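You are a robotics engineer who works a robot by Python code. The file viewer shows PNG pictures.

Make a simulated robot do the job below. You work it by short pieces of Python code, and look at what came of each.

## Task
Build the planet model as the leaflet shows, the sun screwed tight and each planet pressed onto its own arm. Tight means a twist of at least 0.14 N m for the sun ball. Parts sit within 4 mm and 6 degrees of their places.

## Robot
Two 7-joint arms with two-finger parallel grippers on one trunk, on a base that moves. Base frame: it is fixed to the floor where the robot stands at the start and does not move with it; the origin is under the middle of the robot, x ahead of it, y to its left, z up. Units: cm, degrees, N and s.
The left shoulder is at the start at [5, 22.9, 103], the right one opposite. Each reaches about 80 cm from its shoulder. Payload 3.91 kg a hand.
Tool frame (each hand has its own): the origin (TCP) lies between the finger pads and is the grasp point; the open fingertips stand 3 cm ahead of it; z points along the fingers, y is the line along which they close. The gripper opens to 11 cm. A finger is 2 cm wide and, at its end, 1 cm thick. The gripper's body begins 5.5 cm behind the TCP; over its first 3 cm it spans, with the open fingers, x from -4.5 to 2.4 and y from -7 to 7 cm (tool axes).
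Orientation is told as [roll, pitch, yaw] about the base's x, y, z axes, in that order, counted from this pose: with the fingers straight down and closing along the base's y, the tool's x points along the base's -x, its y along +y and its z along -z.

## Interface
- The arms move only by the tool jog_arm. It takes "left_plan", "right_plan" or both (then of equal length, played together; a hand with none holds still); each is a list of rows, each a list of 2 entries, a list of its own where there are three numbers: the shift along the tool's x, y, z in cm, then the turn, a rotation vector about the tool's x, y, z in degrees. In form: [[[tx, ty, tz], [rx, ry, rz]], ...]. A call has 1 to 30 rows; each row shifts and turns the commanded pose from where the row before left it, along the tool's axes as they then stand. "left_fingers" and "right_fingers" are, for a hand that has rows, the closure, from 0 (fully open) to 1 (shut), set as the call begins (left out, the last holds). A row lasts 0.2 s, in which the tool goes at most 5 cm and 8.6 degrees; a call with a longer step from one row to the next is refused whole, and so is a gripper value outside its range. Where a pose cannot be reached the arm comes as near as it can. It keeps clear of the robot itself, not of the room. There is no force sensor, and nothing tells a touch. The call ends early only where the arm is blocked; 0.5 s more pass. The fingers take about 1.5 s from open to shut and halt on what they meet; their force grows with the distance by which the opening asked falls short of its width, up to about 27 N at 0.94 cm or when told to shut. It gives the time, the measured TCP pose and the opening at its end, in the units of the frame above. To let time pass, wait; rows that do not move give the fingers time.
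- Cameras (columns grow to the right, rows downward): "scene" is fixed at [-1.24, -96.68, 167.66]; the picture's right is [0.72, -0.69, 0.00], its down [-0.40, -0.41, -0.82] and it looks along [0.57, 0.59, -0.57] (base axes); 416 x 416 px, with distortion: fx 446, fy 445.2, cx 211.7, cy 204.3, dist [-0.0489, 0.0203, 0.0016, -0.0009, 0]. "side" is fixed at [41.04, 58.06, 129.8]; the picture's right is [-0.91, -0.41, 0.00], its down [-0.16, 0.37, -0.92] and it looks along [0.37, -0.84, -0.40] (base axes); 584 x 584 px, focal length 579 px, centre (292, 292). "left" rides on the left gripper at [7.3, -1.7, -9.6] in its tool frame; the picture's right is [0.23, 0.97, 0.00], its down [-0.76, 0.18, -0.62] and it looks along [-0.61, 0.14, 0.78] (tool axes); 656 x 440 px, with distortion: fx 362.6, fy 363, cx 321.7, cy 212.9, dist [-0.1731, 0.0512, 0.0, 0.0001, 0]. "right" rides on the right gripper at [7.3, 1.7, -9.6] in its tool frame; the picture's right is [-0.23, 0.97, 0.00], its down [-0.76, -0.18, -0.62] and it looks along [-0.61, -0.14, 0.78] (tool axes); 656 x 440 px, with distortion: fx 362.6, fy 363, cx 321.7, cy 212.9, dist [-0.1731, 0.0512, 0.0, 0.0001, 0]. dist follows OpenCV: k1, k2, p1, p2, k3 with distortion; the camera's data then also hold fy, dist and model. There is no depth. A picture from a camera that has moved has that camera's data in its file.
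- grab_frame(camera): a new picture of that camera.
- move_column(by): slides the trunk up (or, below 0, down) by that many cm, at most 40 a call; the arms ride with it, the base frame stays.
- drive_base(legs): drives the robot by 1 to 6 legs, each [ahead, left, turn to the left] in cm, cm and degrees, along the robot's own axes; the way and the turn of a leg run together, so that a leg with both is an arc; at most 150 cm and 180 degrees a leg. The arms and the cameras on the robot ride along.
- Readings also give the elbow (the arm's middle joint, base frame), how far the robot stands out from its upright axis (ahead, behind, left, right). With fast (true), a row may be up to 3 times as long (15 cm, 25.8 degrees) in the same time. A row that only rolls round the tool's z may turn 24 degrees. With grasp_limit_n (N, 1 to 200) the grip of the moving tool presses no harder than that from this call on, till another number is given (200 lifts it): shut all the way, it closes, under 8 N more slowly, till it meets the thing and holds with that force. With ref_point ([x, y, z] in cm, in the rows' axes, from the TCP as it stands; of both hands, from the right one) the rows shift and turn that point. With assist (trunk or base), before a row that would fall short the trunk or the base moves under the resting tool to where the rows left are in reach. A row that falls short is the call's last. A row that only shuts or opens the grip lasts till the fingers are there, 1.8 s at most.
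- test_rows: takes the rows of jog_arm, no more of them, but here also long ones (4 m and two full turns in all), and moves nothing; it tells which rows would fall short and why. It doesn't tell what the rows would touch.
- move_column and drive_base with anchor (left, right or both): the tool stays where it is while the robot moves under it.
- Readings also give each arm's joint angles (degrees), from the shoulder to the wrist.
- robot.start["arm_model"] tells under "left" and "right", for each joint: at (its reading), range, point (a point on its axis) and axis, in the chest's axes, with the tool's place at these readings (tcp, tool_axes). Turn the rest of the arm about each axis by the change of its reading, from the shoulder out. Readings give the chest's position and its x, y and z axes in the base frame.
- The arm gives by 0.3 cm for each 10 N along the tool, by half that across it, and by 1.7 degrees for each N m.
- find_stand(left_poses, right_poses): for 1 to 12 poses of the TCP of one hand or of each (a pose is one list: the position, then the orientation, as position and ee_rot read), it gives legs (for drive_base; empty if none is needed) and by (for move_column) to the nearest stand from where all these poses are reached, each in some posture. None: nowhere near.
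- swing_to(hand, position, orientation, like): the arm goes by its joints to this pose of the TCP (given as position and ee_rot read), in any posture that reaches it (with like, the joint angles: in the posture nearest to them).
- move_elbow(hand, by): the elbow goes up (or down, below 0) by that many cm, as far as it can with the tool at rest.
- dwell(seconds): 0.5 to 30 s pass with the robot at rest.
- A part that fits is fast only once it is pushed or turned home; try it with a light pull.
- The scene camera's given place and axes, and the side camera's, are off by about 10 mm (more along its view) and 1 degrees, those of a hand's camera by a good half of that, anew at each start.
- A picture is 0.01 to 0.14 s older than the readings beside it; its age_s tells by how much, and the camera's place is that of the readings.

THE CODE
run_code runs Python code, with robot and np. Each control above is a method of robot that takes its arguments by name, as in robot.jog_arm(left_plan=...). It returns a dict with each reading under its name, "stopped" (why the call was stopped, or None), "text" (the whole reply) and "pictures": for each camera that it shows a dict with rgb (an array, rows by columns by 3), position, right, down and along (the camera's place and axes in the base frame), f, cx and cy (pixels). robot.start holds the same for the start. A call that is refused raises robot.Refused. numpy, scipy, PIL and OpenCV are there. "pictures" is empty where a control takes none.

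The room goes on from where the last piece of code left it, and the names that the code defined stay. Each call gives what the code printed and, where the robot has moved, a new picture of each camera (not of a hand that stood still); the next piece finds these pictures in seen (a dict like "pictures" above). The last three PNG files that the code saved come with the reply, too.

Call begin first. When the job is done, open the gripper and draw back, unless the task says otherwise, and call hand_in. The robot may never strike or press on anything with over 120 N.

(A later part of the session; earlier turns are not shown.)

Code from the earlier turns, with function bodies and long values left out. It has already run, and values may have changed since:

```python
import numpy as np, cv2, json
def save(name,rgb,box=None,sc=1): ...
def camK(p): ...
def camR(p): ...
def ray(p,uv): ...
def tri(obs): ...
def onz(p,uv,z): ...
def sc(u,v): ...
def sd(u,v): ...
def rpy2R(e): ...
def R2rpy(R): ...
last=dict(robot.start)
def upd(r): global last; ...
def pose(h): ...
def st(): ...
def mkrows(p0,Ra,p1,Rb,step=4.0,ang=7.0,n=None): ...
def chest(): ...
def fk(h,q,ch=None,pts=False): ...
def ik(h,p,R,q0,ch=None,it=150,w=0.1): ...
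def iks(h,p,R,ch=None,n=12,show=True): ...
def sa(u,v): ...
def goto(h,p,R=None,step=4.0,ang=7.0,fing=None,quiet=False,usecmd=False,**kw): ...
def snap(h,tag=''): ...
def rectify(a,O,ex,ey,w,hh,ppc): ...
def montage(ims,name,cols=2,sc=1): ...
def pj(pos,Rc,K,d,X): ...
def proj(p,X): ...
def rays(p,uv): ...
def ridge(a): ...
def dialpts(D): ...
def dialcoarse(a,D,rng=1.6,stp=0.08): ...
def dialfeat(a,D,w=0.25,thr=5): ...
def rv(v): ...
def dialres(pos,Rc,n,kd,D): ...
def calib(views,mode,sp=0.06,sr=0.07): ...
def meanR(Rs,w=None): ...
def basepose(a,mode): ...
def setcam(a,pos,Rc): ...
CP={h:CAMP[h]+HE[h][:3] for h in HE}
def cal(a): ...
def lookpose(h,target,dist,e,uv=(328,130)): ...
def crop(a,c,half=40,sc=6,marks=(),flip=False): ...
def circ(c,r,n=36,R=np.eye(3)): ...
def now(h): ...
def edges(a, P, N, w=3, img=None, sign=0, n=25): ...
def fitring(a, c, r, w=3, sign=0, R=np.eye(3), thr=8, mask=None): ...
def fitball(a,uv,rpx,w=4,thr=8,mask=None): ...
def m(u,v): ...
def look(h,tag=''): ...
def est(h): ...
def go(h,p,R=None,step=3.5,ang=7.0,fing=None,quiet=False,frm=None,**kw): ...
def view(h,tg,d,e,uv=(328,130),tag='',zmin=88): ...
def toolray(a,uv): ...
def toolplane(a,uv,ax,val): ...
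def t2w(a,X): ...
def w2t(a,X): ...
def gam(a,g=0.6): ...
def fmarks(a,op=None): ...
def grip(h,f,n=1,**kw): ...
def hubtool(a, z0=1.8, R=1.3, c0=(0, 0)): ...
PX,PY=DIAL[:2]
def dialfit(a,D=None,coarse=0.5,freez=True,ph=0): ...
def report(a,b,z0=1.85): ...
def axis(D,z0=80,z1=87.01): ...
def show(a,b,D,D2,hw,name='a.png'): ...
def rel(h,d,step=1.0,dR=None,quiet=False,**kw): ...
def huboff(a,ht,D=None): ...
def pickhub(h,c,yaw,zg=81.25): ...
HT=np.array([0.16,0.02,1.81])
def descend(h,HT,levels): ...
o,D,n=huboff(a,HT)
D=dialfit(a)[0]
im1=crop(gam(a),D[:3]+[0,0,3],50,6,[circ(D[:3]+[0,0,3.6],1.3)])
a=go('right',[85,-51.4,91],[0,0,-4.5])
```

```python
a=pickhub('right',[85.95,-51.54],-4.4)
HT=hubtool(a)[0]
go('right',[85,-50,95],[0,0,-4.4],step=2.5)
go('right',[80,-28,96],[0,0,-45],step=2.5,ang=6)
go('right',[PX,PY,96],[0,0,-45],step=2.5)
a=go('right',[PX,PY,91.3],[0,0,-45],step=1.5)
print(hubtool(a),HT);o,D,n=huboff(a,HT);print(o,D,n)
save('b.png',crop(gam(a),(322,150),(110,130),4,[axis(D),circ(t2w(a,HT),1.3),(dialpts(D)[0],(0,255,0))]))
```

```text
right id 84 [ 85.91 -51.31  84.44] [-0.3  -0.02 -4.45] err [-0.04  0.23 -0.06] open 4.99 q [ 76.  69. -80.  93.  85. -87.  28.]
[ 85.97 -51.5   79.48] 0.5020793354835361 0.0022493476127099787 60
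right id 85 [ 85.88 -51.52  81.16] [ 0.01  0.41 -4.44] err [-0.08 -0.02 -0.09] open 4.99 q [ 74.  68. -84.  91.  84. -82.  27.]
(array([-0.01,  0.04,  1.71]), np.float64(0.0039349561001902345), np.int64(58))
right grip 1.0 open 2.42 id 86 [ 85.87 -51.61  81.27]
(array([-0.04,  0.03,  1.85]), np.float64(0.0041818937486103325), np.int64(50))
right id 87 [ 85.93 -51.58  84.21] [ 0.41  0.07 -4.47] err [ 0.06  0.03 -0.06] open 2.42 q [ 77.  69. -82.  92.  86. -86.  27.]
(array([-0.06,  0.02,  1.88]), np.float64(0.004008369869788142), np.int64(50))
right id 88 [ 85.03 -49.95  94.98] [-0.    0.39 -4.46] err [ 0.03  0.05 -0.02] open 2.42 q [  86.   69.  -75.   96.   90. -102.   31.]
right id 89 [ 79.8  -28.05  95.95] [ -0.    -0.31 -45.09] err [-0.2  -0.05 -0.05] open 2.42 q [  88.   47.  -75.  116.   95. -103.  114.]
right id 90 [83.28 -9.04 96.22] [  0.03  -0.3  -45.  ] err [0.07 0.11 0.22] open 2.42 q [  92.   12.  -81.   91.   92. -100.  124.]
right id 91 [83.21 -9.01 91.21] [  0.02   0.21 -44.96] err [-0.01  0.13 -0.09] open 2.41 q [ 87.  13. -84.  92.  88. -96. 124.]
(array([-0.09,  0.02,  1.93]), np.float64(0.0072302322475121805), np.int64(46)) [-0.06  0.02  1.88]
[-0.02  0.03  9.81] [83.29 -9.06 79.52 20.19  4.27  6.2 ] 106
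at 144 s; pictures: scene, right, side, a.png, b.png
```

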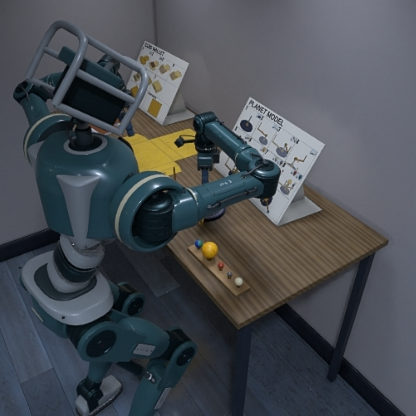

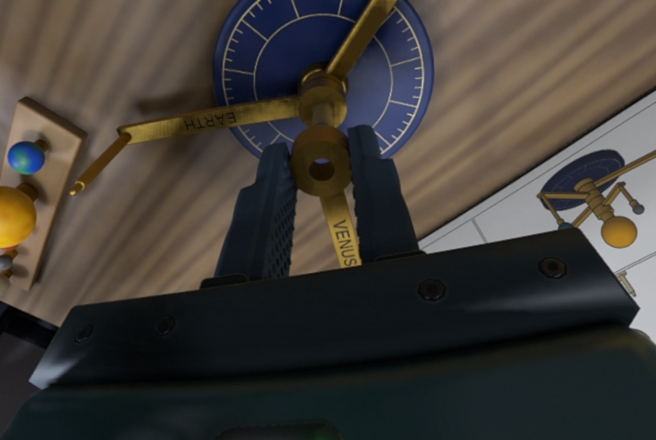

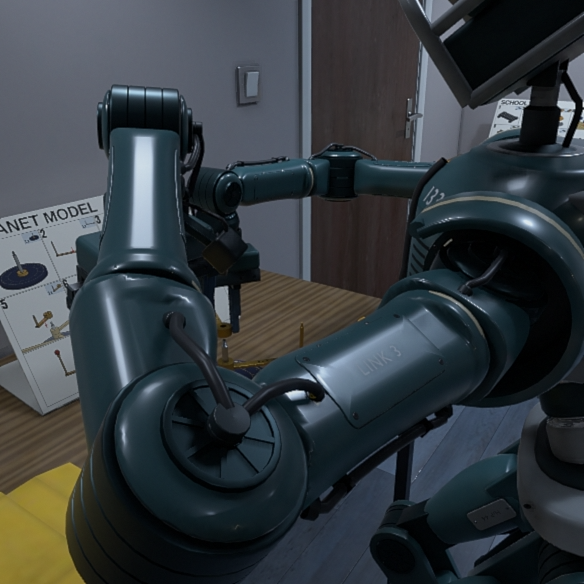

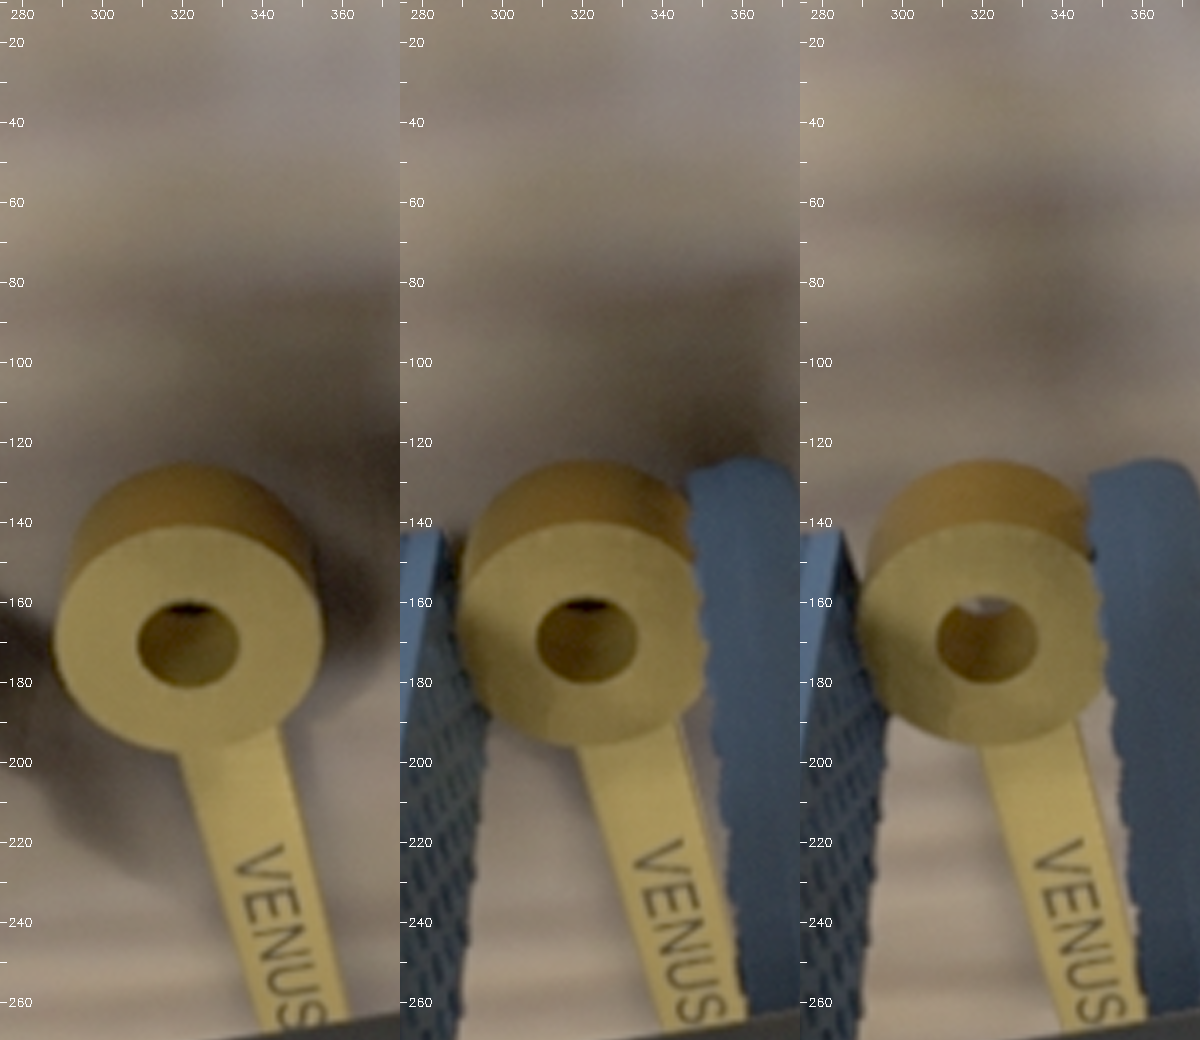

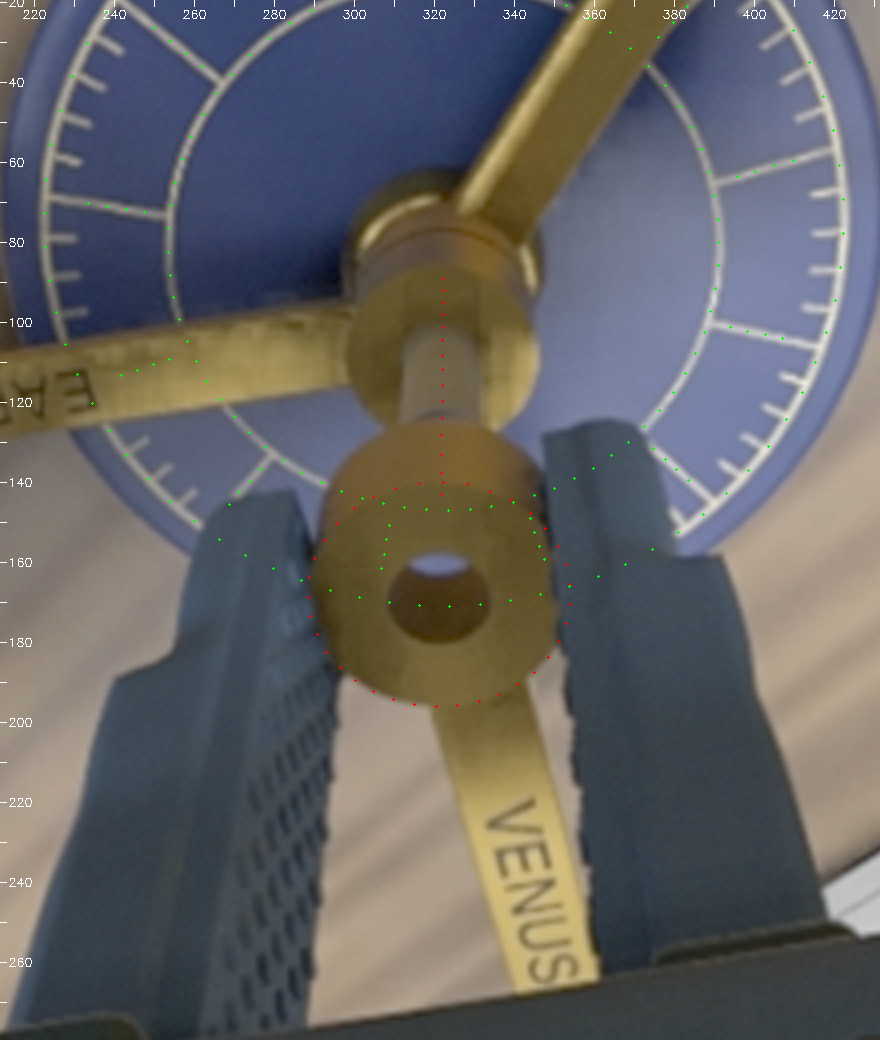

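```python
def atz(h,ht,z): return CP[h]+(ht-CP[h])*(z-CP[h][2])/(ht[2]-CP[h][2])
HT=atz('right',HT,1.81);print(HT)
a,o,D=descend('right',HT,[(9.3,.5),(8.2,.4),(7.1,.25),(5.4,.5),(4.95,.2)])
```

```text
[-0.01  0.03  1.81]
9.3 [ 0.03 -0.09  9.19] [83.28 -9.11 79.48 20.13] 106 [-0.07  0.02  1.89] [  0.07   0.29 -44.99]
8.2 [-0.01 -0.13  8.28] [83.28 -9.1  79.48 20.15] 101 [-0.07  0.02  1.9 ] [  0.08   0.31 -44.99]
7.1 [0.   0.04 6.99] [83.26 -9.14 79.5  20.13] 100 [-0.08  0.02  1.91] [ -0.03   0.24 -44.99]
5.4 [0.   0.01 5.38] [83.3  -9.09 79.52 20.14] 103 [-0.11  0.01  1.96] [  0.06   0.27 -44.98]
4.95 [0.01 0.03 4.99] [83.29 -9.15 79.51 20.1 ] 100 [-0.12  0.02  1.97] [  0.04   0.23 -45.03]
at 149 s; pictures: scene, right, side, a.png
```

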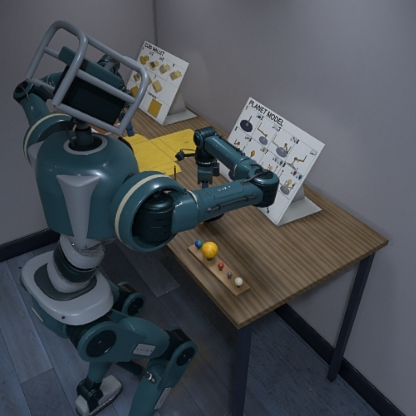

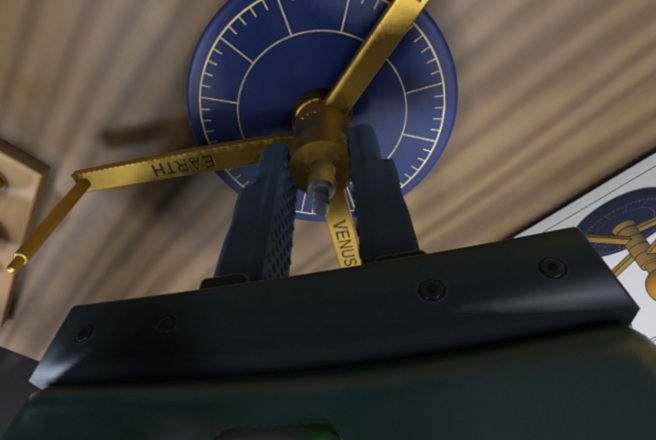

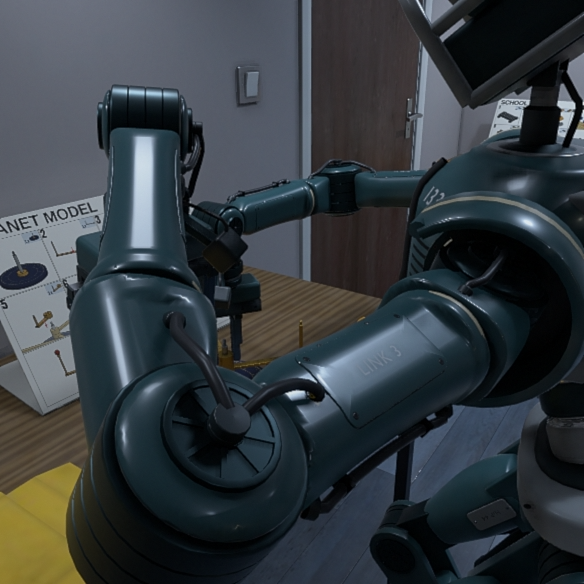

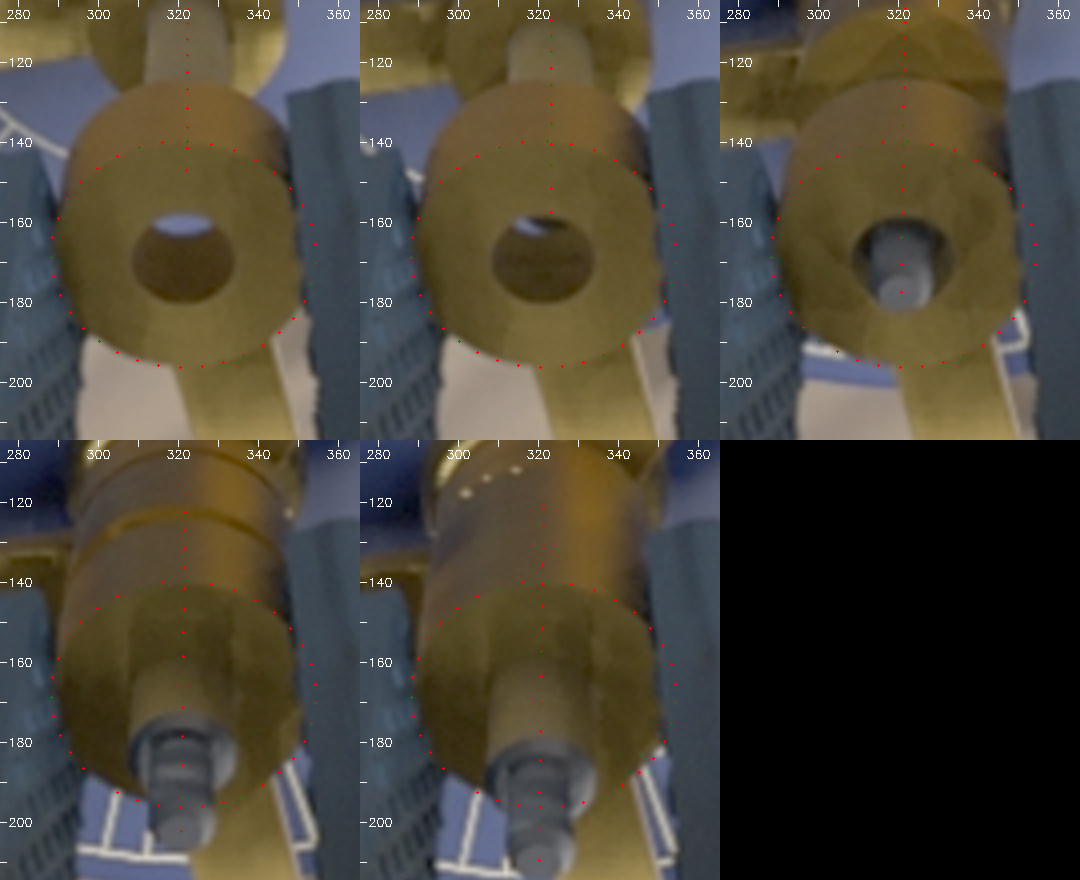

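```python
a=grip('right',0.55)
a=rel('right',[0,0,10],2.0);D=dialfit(a)[0];print(D)
im1=crop(gam(a),D[:3]+[0,0,3],50,6,[circ(D[:3]+[0,0,5.0],1.3)])
go('right',[78,-38,99],[0,0,0])
for p in([70.6,6.5,81.3],[70.6,6.5,95]): print(ik('left',np.array(p),rpy2R([0,0,77]),last['left_joint angles']))
a=go('left',[70.6,8,96],[0,0,77],fing=0.55)
a=go('left',[70.6,6.5,91],[0,0,77])
print(fitring(a,[70.58,6.47,79.48],0.5,6,1,thr=4))
montage([im1,rectify(a,np.array([63,-2,78.5]),np.array([1,0,0]),np.array([0,1,0]),15,12,50)],'a.png',2)
```

```text
right grip 0.55 open 5.0 id 98 [83.28 -9.14 86.31]
right id 99 [83.24 -9.06 96.46] [  0.03   0.22 -44.92] err [-0.04  0.08  0.15] open 5.0 q [  91.   12.  -79.   91.   91. -101.  124.]
[83.29 -9.14 79.51 20.14  4.27  6.2 ]
right id 100 [ 78.09 -38.35  98.89] [ 0.23  0.18 -0.17] err [ 0.09 -0.35 -0.11] open 5.0 q [  90.   65.  -72.  118.   99. -106.   54.]
(array([  79.32,   51.77,  -98.42,  134.14, -106.57,   82.74,  -18.86]), np.float64(1.5888218580782548e-14), np.float64(1.498538955111482e-14))
(array([108.31,  52.24, -97.16, 135.88, -76.94,  87.21, -20.16]), np.float64(2.864289338439559e-14), np.float64(2.63820531779966e-14))
left id 102 [70.44  8.03 95.99] [-0.08 -0.08 77.21] err [-0.16  0.03 -0.01] open 4.96 q [104.  56. -88. 136. -75.  94. -22.]
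left id 103 [70.45  6.59 91.09] [-0.04 -0.07 77.04] err [-0.15  0.09  0.09] open 4.96 q [ 98.  53. -94. 137. -85.  88. -19.]
(array([70.5 ,  6.45, 79.48]), np.float64(0.49122846620873595), np.float64(0.0014794291386244496), np.int64(60))
at 158 s; pictures: scene, right, left, side, a.png
```

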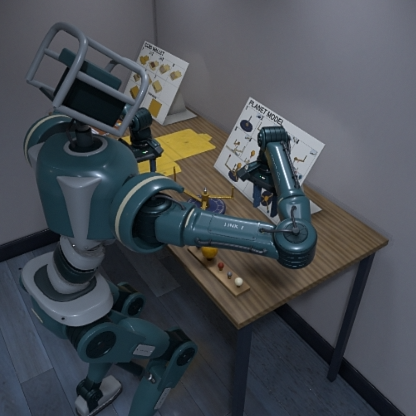

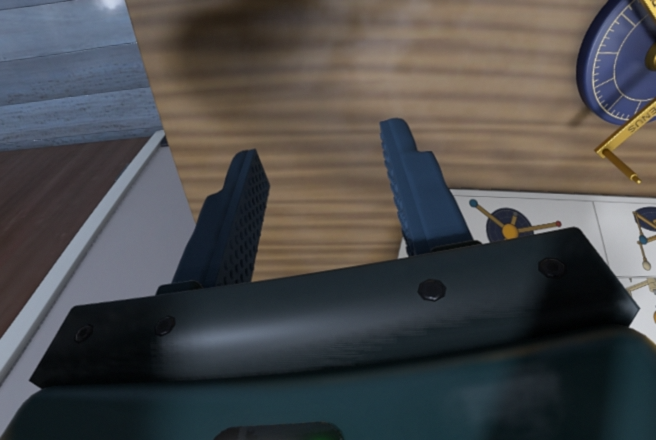

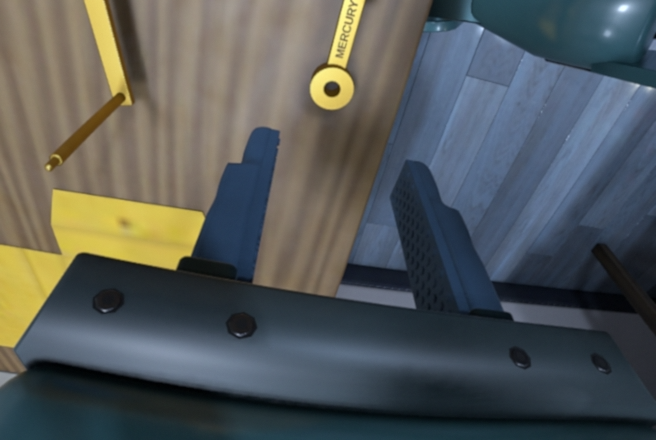

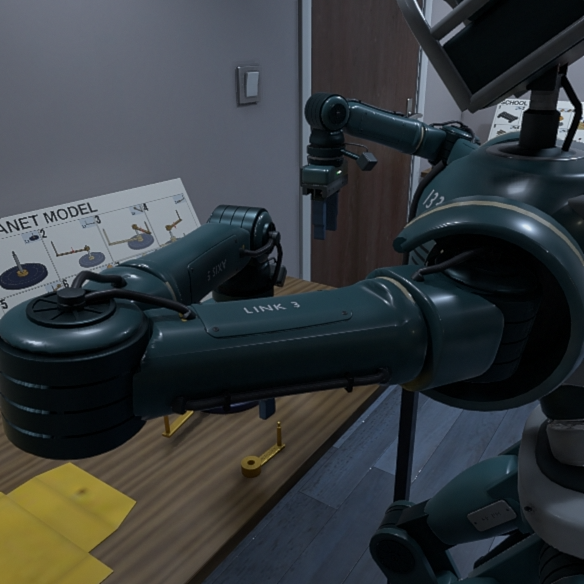

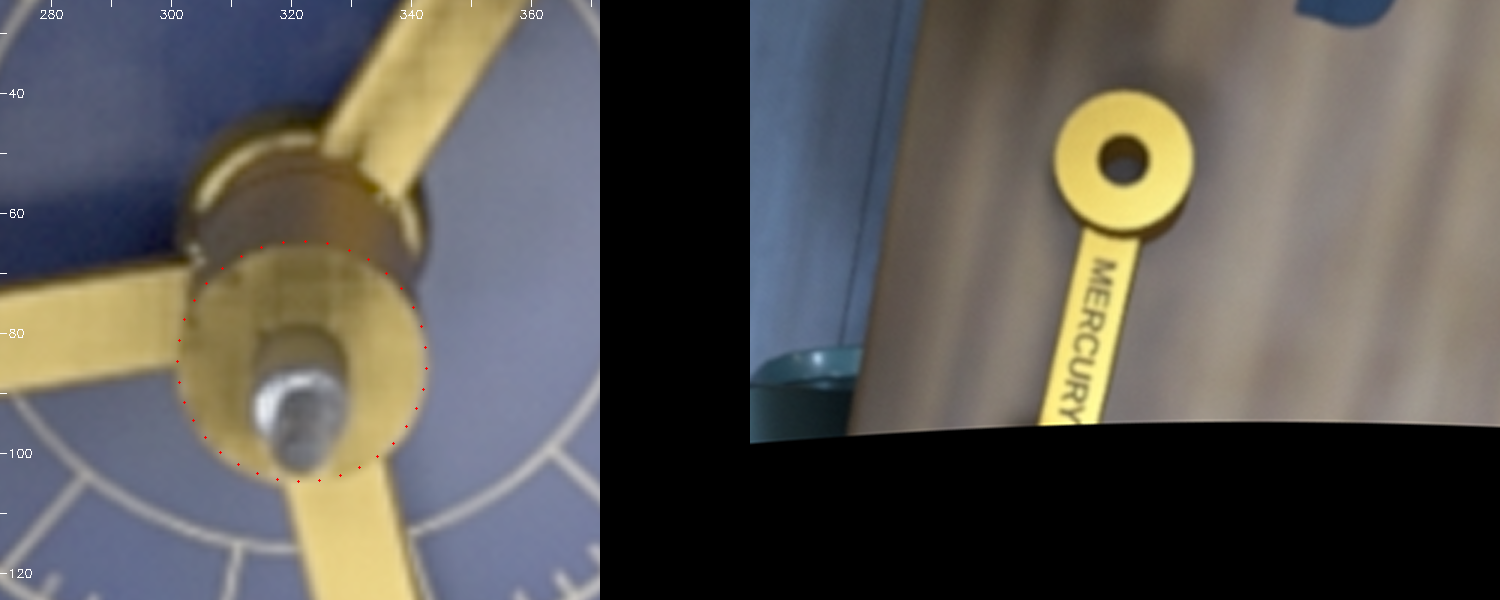

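```python
a=pickhub('left',[70.52,6.45],77.5)
HT=atz('left',hubtool(a)[0],1.8)
go('left',[70.5,6.5,96],[0,0,77.5],step=2.5)
go('left',[78,-3,96],[0,0,-34],step=2.5,ang=6)
go('left',[PX,PY,95],[0,0,-34],step=2.5)
a=go('left',[PX,PY,91.3],[0,0,-34],step=1.5)
print(hubtool(a),HT);o,D,n=huboff(a,HT);print(o,D,n)
save('b.png',crop(gam(a),(322,130),(110,130),4,[axis(D),circ(t2w(a,HT),1.3),(dialpts(D)[0],(0,255,0))]))
```

```text
left id 104 [70.57  6.24 84.35] [-0.03 -0.09 77.02] err [ 0.05 -0.21 -0.15] open 4.96 q [  89.   52. -100.  136.  -98.   83.  -18.]
[70.49  6.38 79.48] 0.49946173244552355 0.003591175129008195 60
left id 105 [70.57  6.4  81.34] [-0.09 -0.03 77.53] err [0.08 0.02 0.09] open 4.96 q [  87.   51. -104.  135. -104.   80.  -17.]
(array([0.04, 0.04, 1.8 ]), np.float64(0.0026594683933888197), np.int64(60))
left grip 1.0 open 2.41 id 106 [70.63  6.42 81.35]
(array([0.04, 0.01, 1.8 ]), np.float64(0.004459414370230341), np.int64(48))
left id 107 [70.62  6.5  84.25] [ 0.08  0.4  77.5 ] err [-0.    0.08 -0.1 ] open 2.41 q [  90.   52. -101.  136.  -98.   82.  -18.]
(array([0.03, 0.01, 1.8 ]), np.float64(0.005741612792890982), np.int64(48))
left id 108 [70.42  6.34 95.97] [ 0.22 -0.3  77.47] err [-0.08 -0.16 -0.03] open 2.41 q [104.  52. -88. 135. -75.  93. -19.]
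left id 109 [78.08 -2.88 95.97] [ -0.01  -0.   -33.87] err [ 0.08  0.12 -0.03] open 2.41 q [  96.   30.  -84.  113.  -81.   96. -130.]
left id 110 [83.19 -9.19 95.02] [ -0.    -0.04 -33.75] err [-0.03 -0.05  0.02] open 2.41 q [  95.   17.  -86.   95.  -84.   95. -135.]
left id 111 [83.34 -9.06 91.43] [  0.    -0.05 -34.25] err [0.13 0.08 0.13] open 2.41 q [  92.   17.  -88.   95.  -88.   92. -136.]
(array([-0.02,  0.03,  1.9 ]), np.float64(0.006219909062707751), np.int64(44)) [0.03 0.01 1.8 ]
[ 0.08  0.06 10.09] [83.24 -9.09 79.54 20.1   4.27  6.2 ] 98
at 171 s; pictures: scene, left, side, a.png, b.png
```

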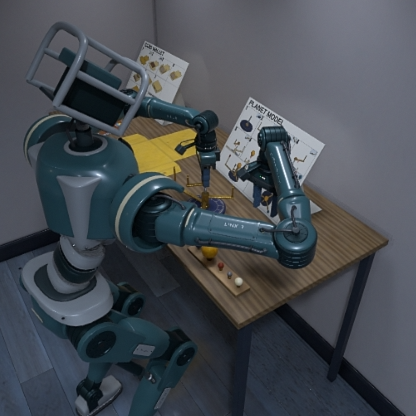

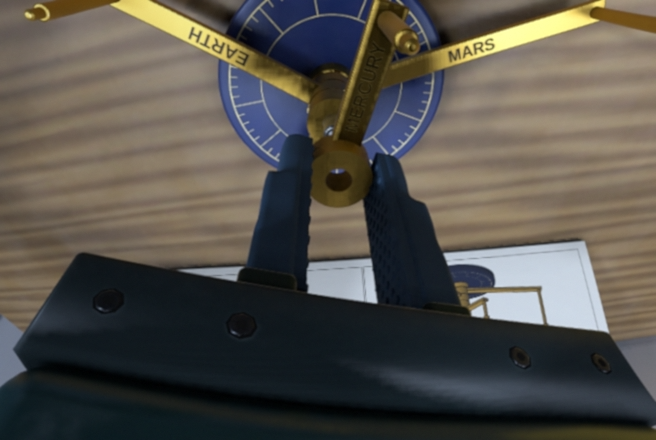

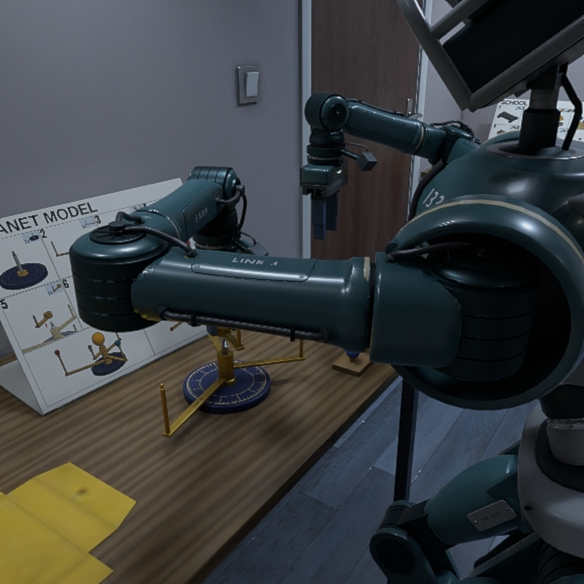

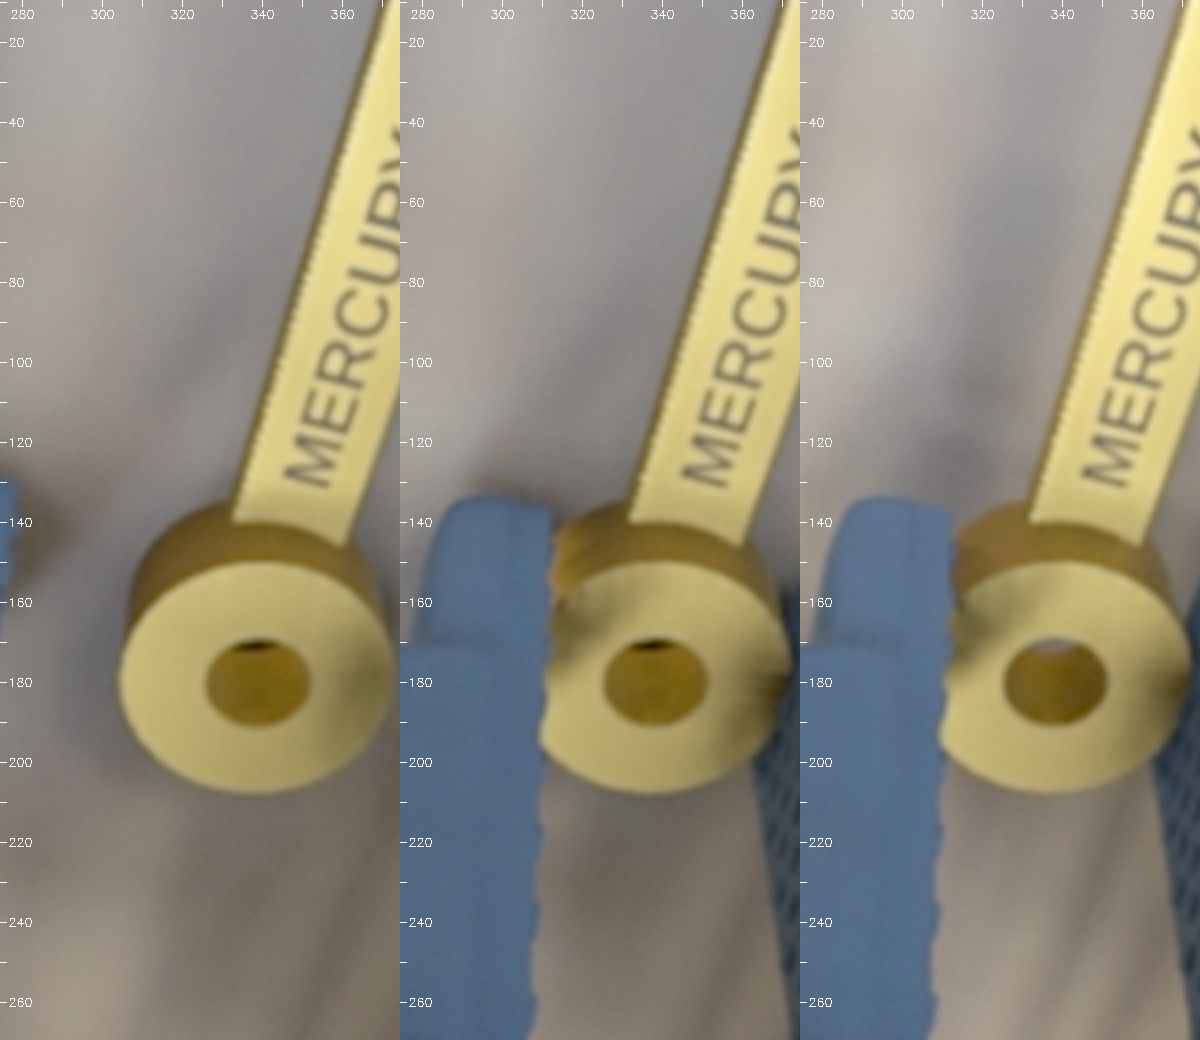

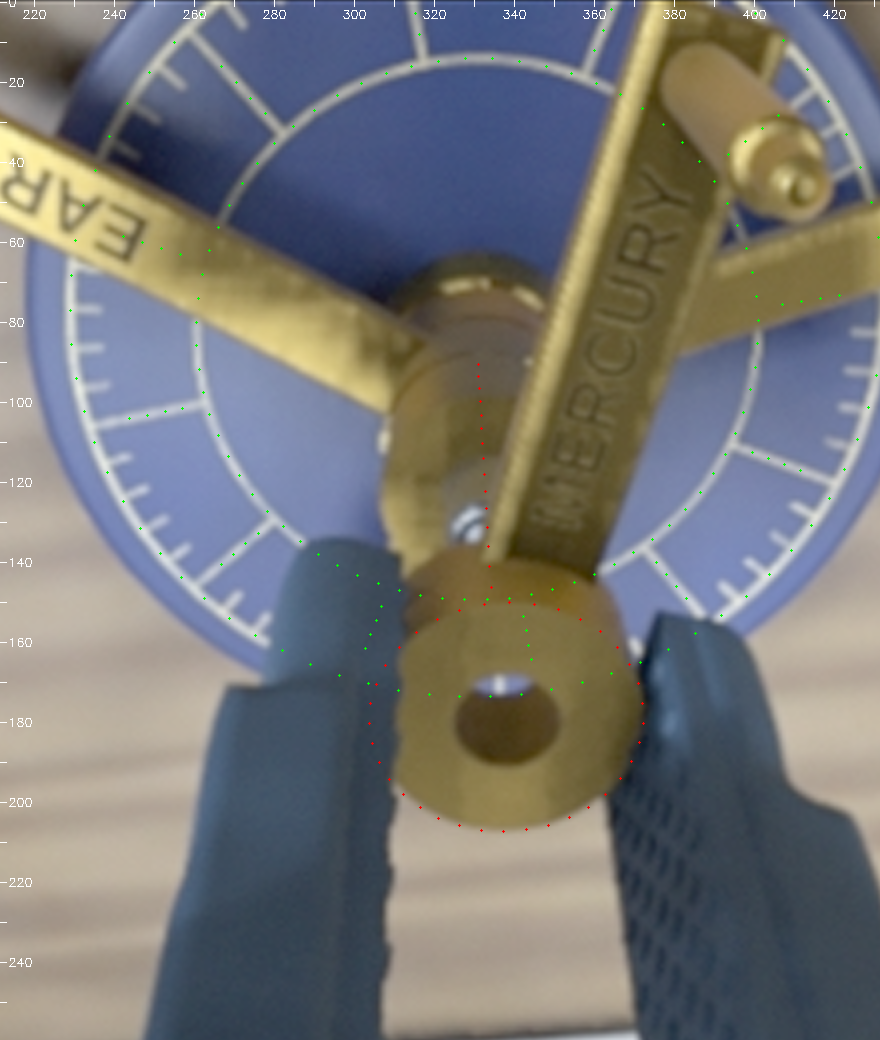

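```python
a,o,D=descend('left',HT,[(9.3,.5),(8.2,.4),(7.1,.25),(6.6,.25),(6.33,.2)])
```

```text
9.3 [-0.04 -0.01  9.18] [83.17 -9.17 79.45 20.19] 95 [-0.02  0.03  1.9 ] [ -0.03  -0.03 -34.2 ]
8.2 [0.04 0.02 8.25] [83.25 -9.11 79.46 20.11] 90 [-0.02  0.04  1.9 ] [ -0.02  -0.06 -34.24]
7.1 [-0.03  0.02  7.18] [83.21 -9.13 79.45 20.08] 89 [-0.02  0.04  1.91] [ -0.03   0.15 -34.29]
6.6 [-0.04  0.01  6.6 ] [83.19 -9.11 79.46 20.1 ] 93 [-0.04  0.05  1.94] [  0.03   0.14 -34.26]
6.33 [-0.04  0.02  6.45] [83.25 -9.16 79.54 20.12] 89 [-0.08  0.06  2.  ] [  0.06   0.14 -34.25]
at 175 s; pictures: scene, left, side, a.png
```

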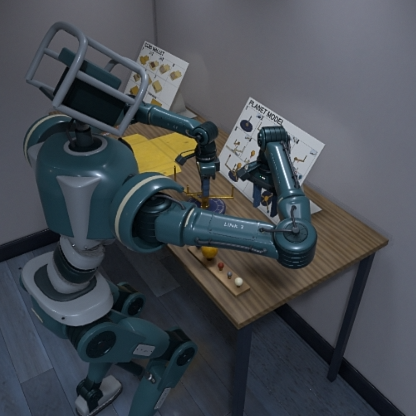

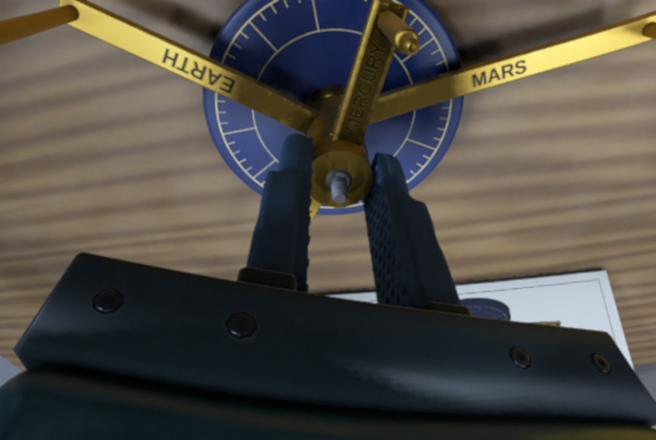

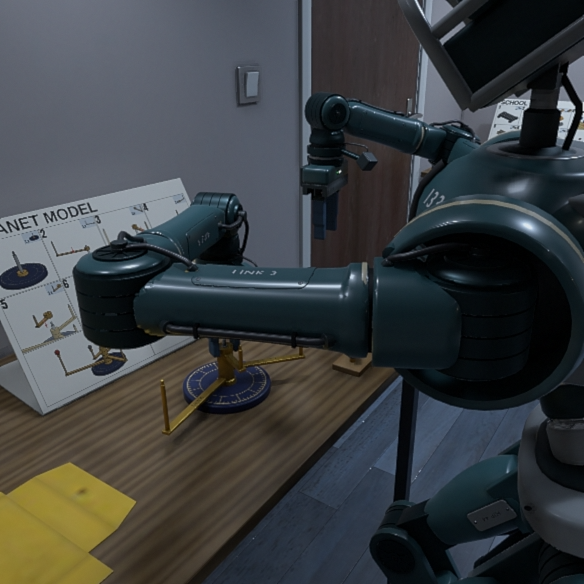

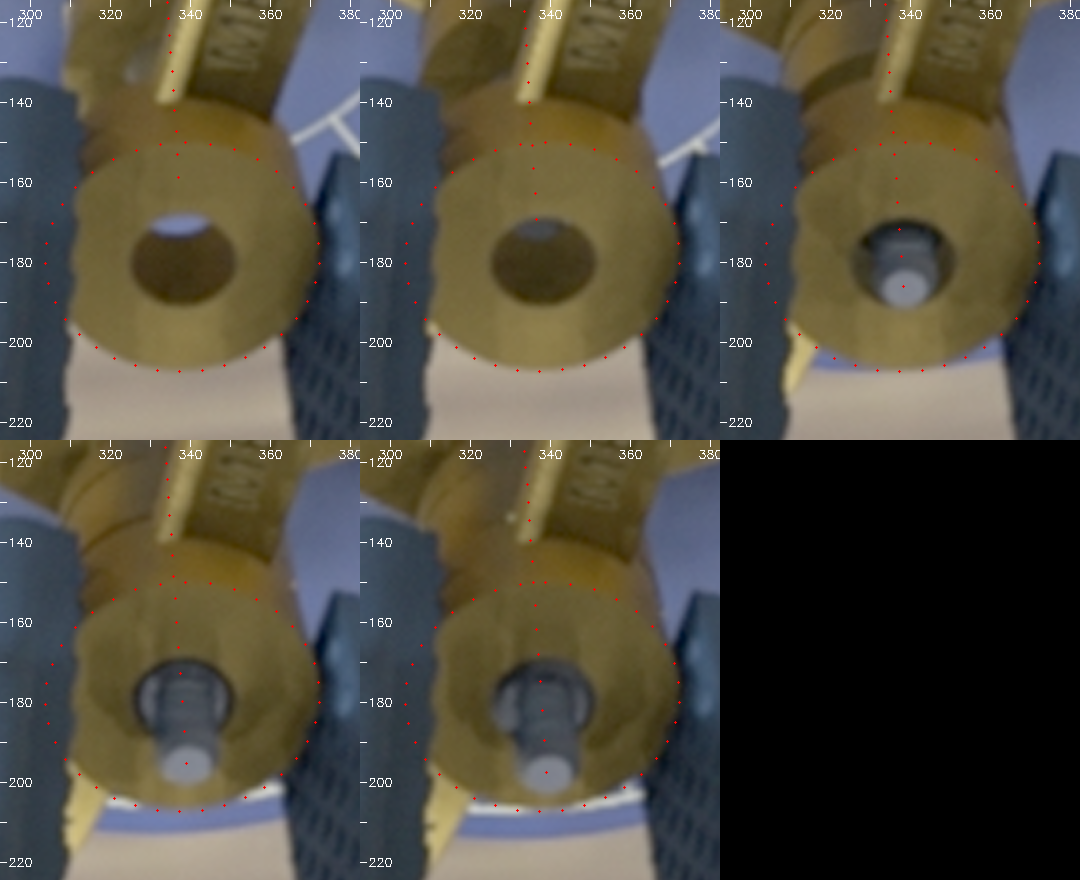

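```python
a=grip('left',0.55)
a=rel('left',[0,0,11],2.0)
a=go('left',[76,8,101],[0,-15,-30],fing=0)
r=upd(robot.drive_base(legs=[[-10,0,0]]));st()
p,R=lookpose('left',[PX,PY,86],32,[0,-52,-42],(328,140));print(ik('left',p,R,last['left_joint angles']))
b=go('left',p,R);D2=dialfit(b)[0];print(D2);c=D2[:3]
save('a.png',crop(b,c+[0,0,4],(220,100),3,[],flip=True))
save('b.png',crop(b,c+[0,0,4],(60,70),7,[c+np.array([[0,0,z] for z in np.arange(0,8,1)]),(circ(c+[0,0,6.4],1.3),(0,255,0))],flip=True))
```

```text
left grip 0.55 open 4.99 id 118 [83.25 -9.16 87.68]
left id 119 [83.22 -9.16 98.58] [  0.02   0.1  -34.25] err [-0.03 -0.   -0.1 ] open 4.99 q [  98.   16.  -83.   93.  -82.   99. -136.]
left id 120 [ 75.94   8.03 101.11] [ -0.02 -15.23 -29.98] err [-0.06  0.03  0.11] open 10.93 q [  99.   59.  -74.  131.  -82.   93. -136.]
left [65.73, 8.11, 101.16] [0.1, -15.1, -29.8] open 10.93 q [98.7, 58.5, -74.2, 131.0, -81.6, 93.6, -135.8] elb [52.58, 38.36, 111.43]
right [67.9, -38.2, 98.85] [0.1, 0.1, 0.4] open 5.0 q [90.2, 65.1, -71.1, 117.9, 99.5, -106.7, 53.8] elb [49.65, -60.38, 108.89]
t 180.5 base [29.99, -9.98, 0.1] chest [29.83, -10.08, 108.21] [-30.2, 20.1] [42.8, 29.5, 54.6, 56.9]
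(array([  70.47,   68.62,  -81.18,  143.  , -136.74,   49.06, -133.26]), np.float64(1.105909285307554), np.float64(1.431360863837146))
left id 122 [67.58  3.9  94.26] [ -1.04 -43.05 -38.65] err [-0.47  1.54  2.11] open 10.93 q [  80.   68.  -79.  144. -119.   60. -137.]
[83.23 -9.08 79.47 20.14  4.27  6.2 ]
at 182 s; pictures: scene, right, left, side, a.png, b.png
```

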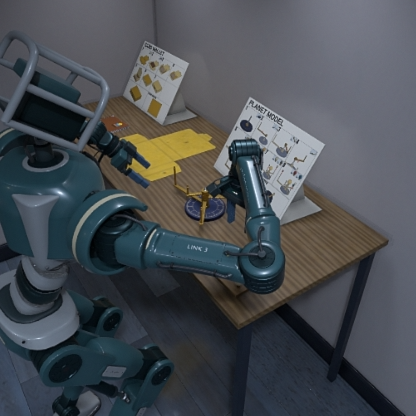

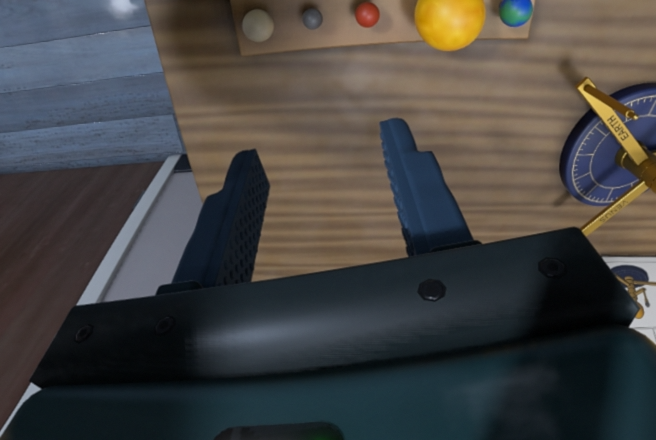

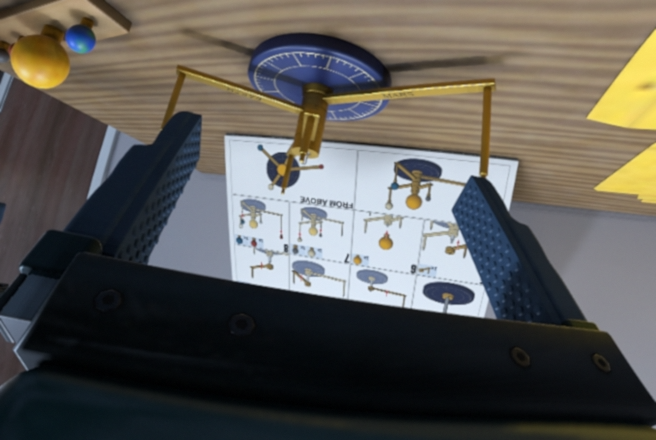

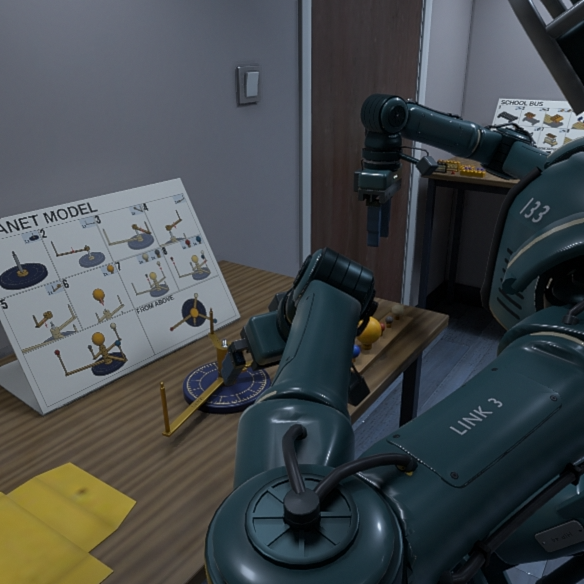

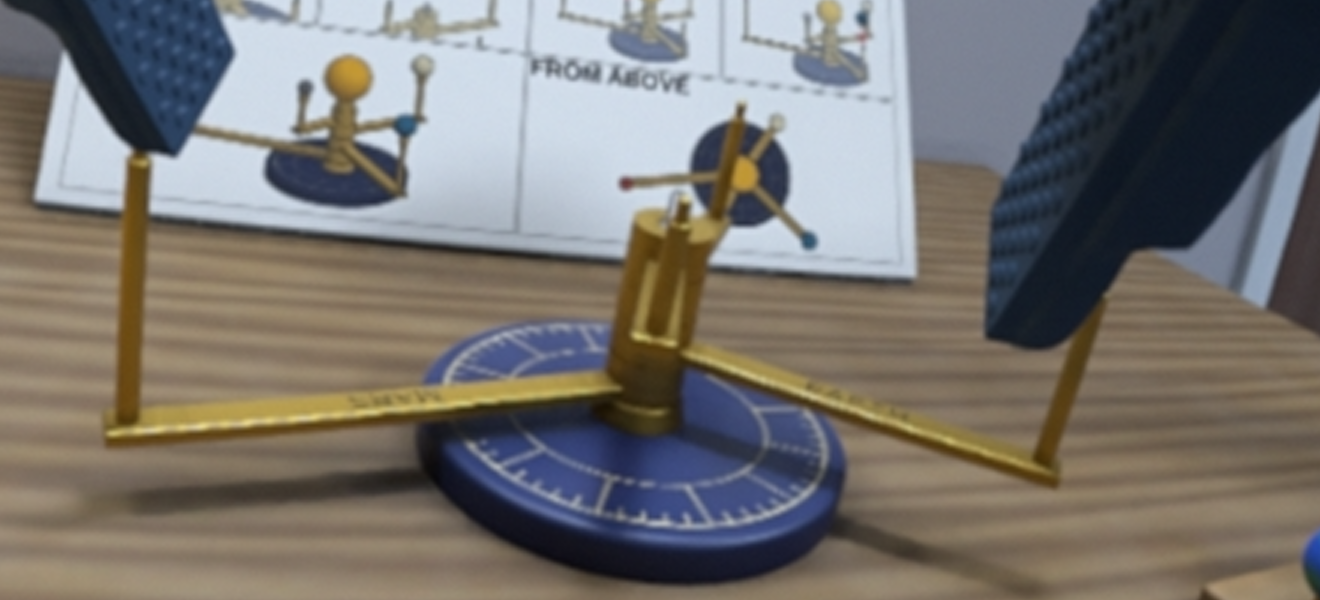

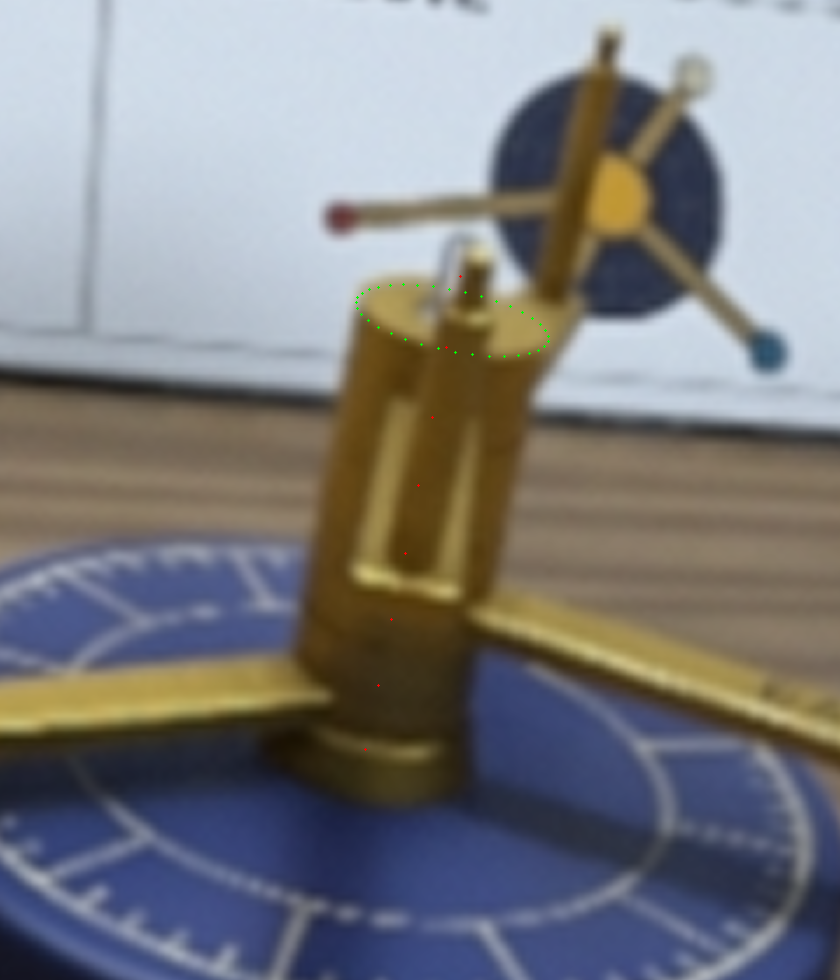

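```python
for e in([0,-40,130],[0,-35,100]):
    p,R=lookpose('right',[65.5,-33,80.5],24,e,(328,120));print(p,p+R@CP['right'],ik('right',p,R,last['right_joint angles']))
p,R=lookpose('right',[65.5,-33,80.5],24,[0,-40,130],(328,120))
go('right',[72,-42,98],[0,0,100],fing=0)
a=go('right',p,R)
save('a.png',crop(gam(a,0.8),[65.5,-33,80.5],(190,75),4,[],flip=True))
```

```text
[ 71.32 -40.18  87.76] [ 77.77 -50.8   90.92] (array([  74.47,   61.33,  -78.69,   84.75,  121.25,  -98.63, -105.3 ]), np.float64(7.105427357601002e-15), np.float64(1.3609195867701393e-13))
[ 66.83 -41.47  88.54] [ 67.06 -53.58  92.75] (array([ 58.8 ,  80.94, -63.12, 107.64, 118.57, -79.18, -78.5 ]), np.float64(1.4210854715202004e-14), np.float64(5.493835681685313e-14))
right id 124 [ 72.05 -41.9   98.  ] [ 0.15  0.24 99.88] err [ 0.05  0.1  -0.  ] open 10.98 q [  85.   64.  -68.  108.   93. -108.  -56.]
right id 125 [ 71.28 -40.17  87.81] [ -0.71 -40.41 130.72] err [-0.04  0.01  0.05] open 10.98 q [  67.   60.  -69.   85.  118. -101. -104.]
at 187 s; pictures: scene, right, side, a.png
```

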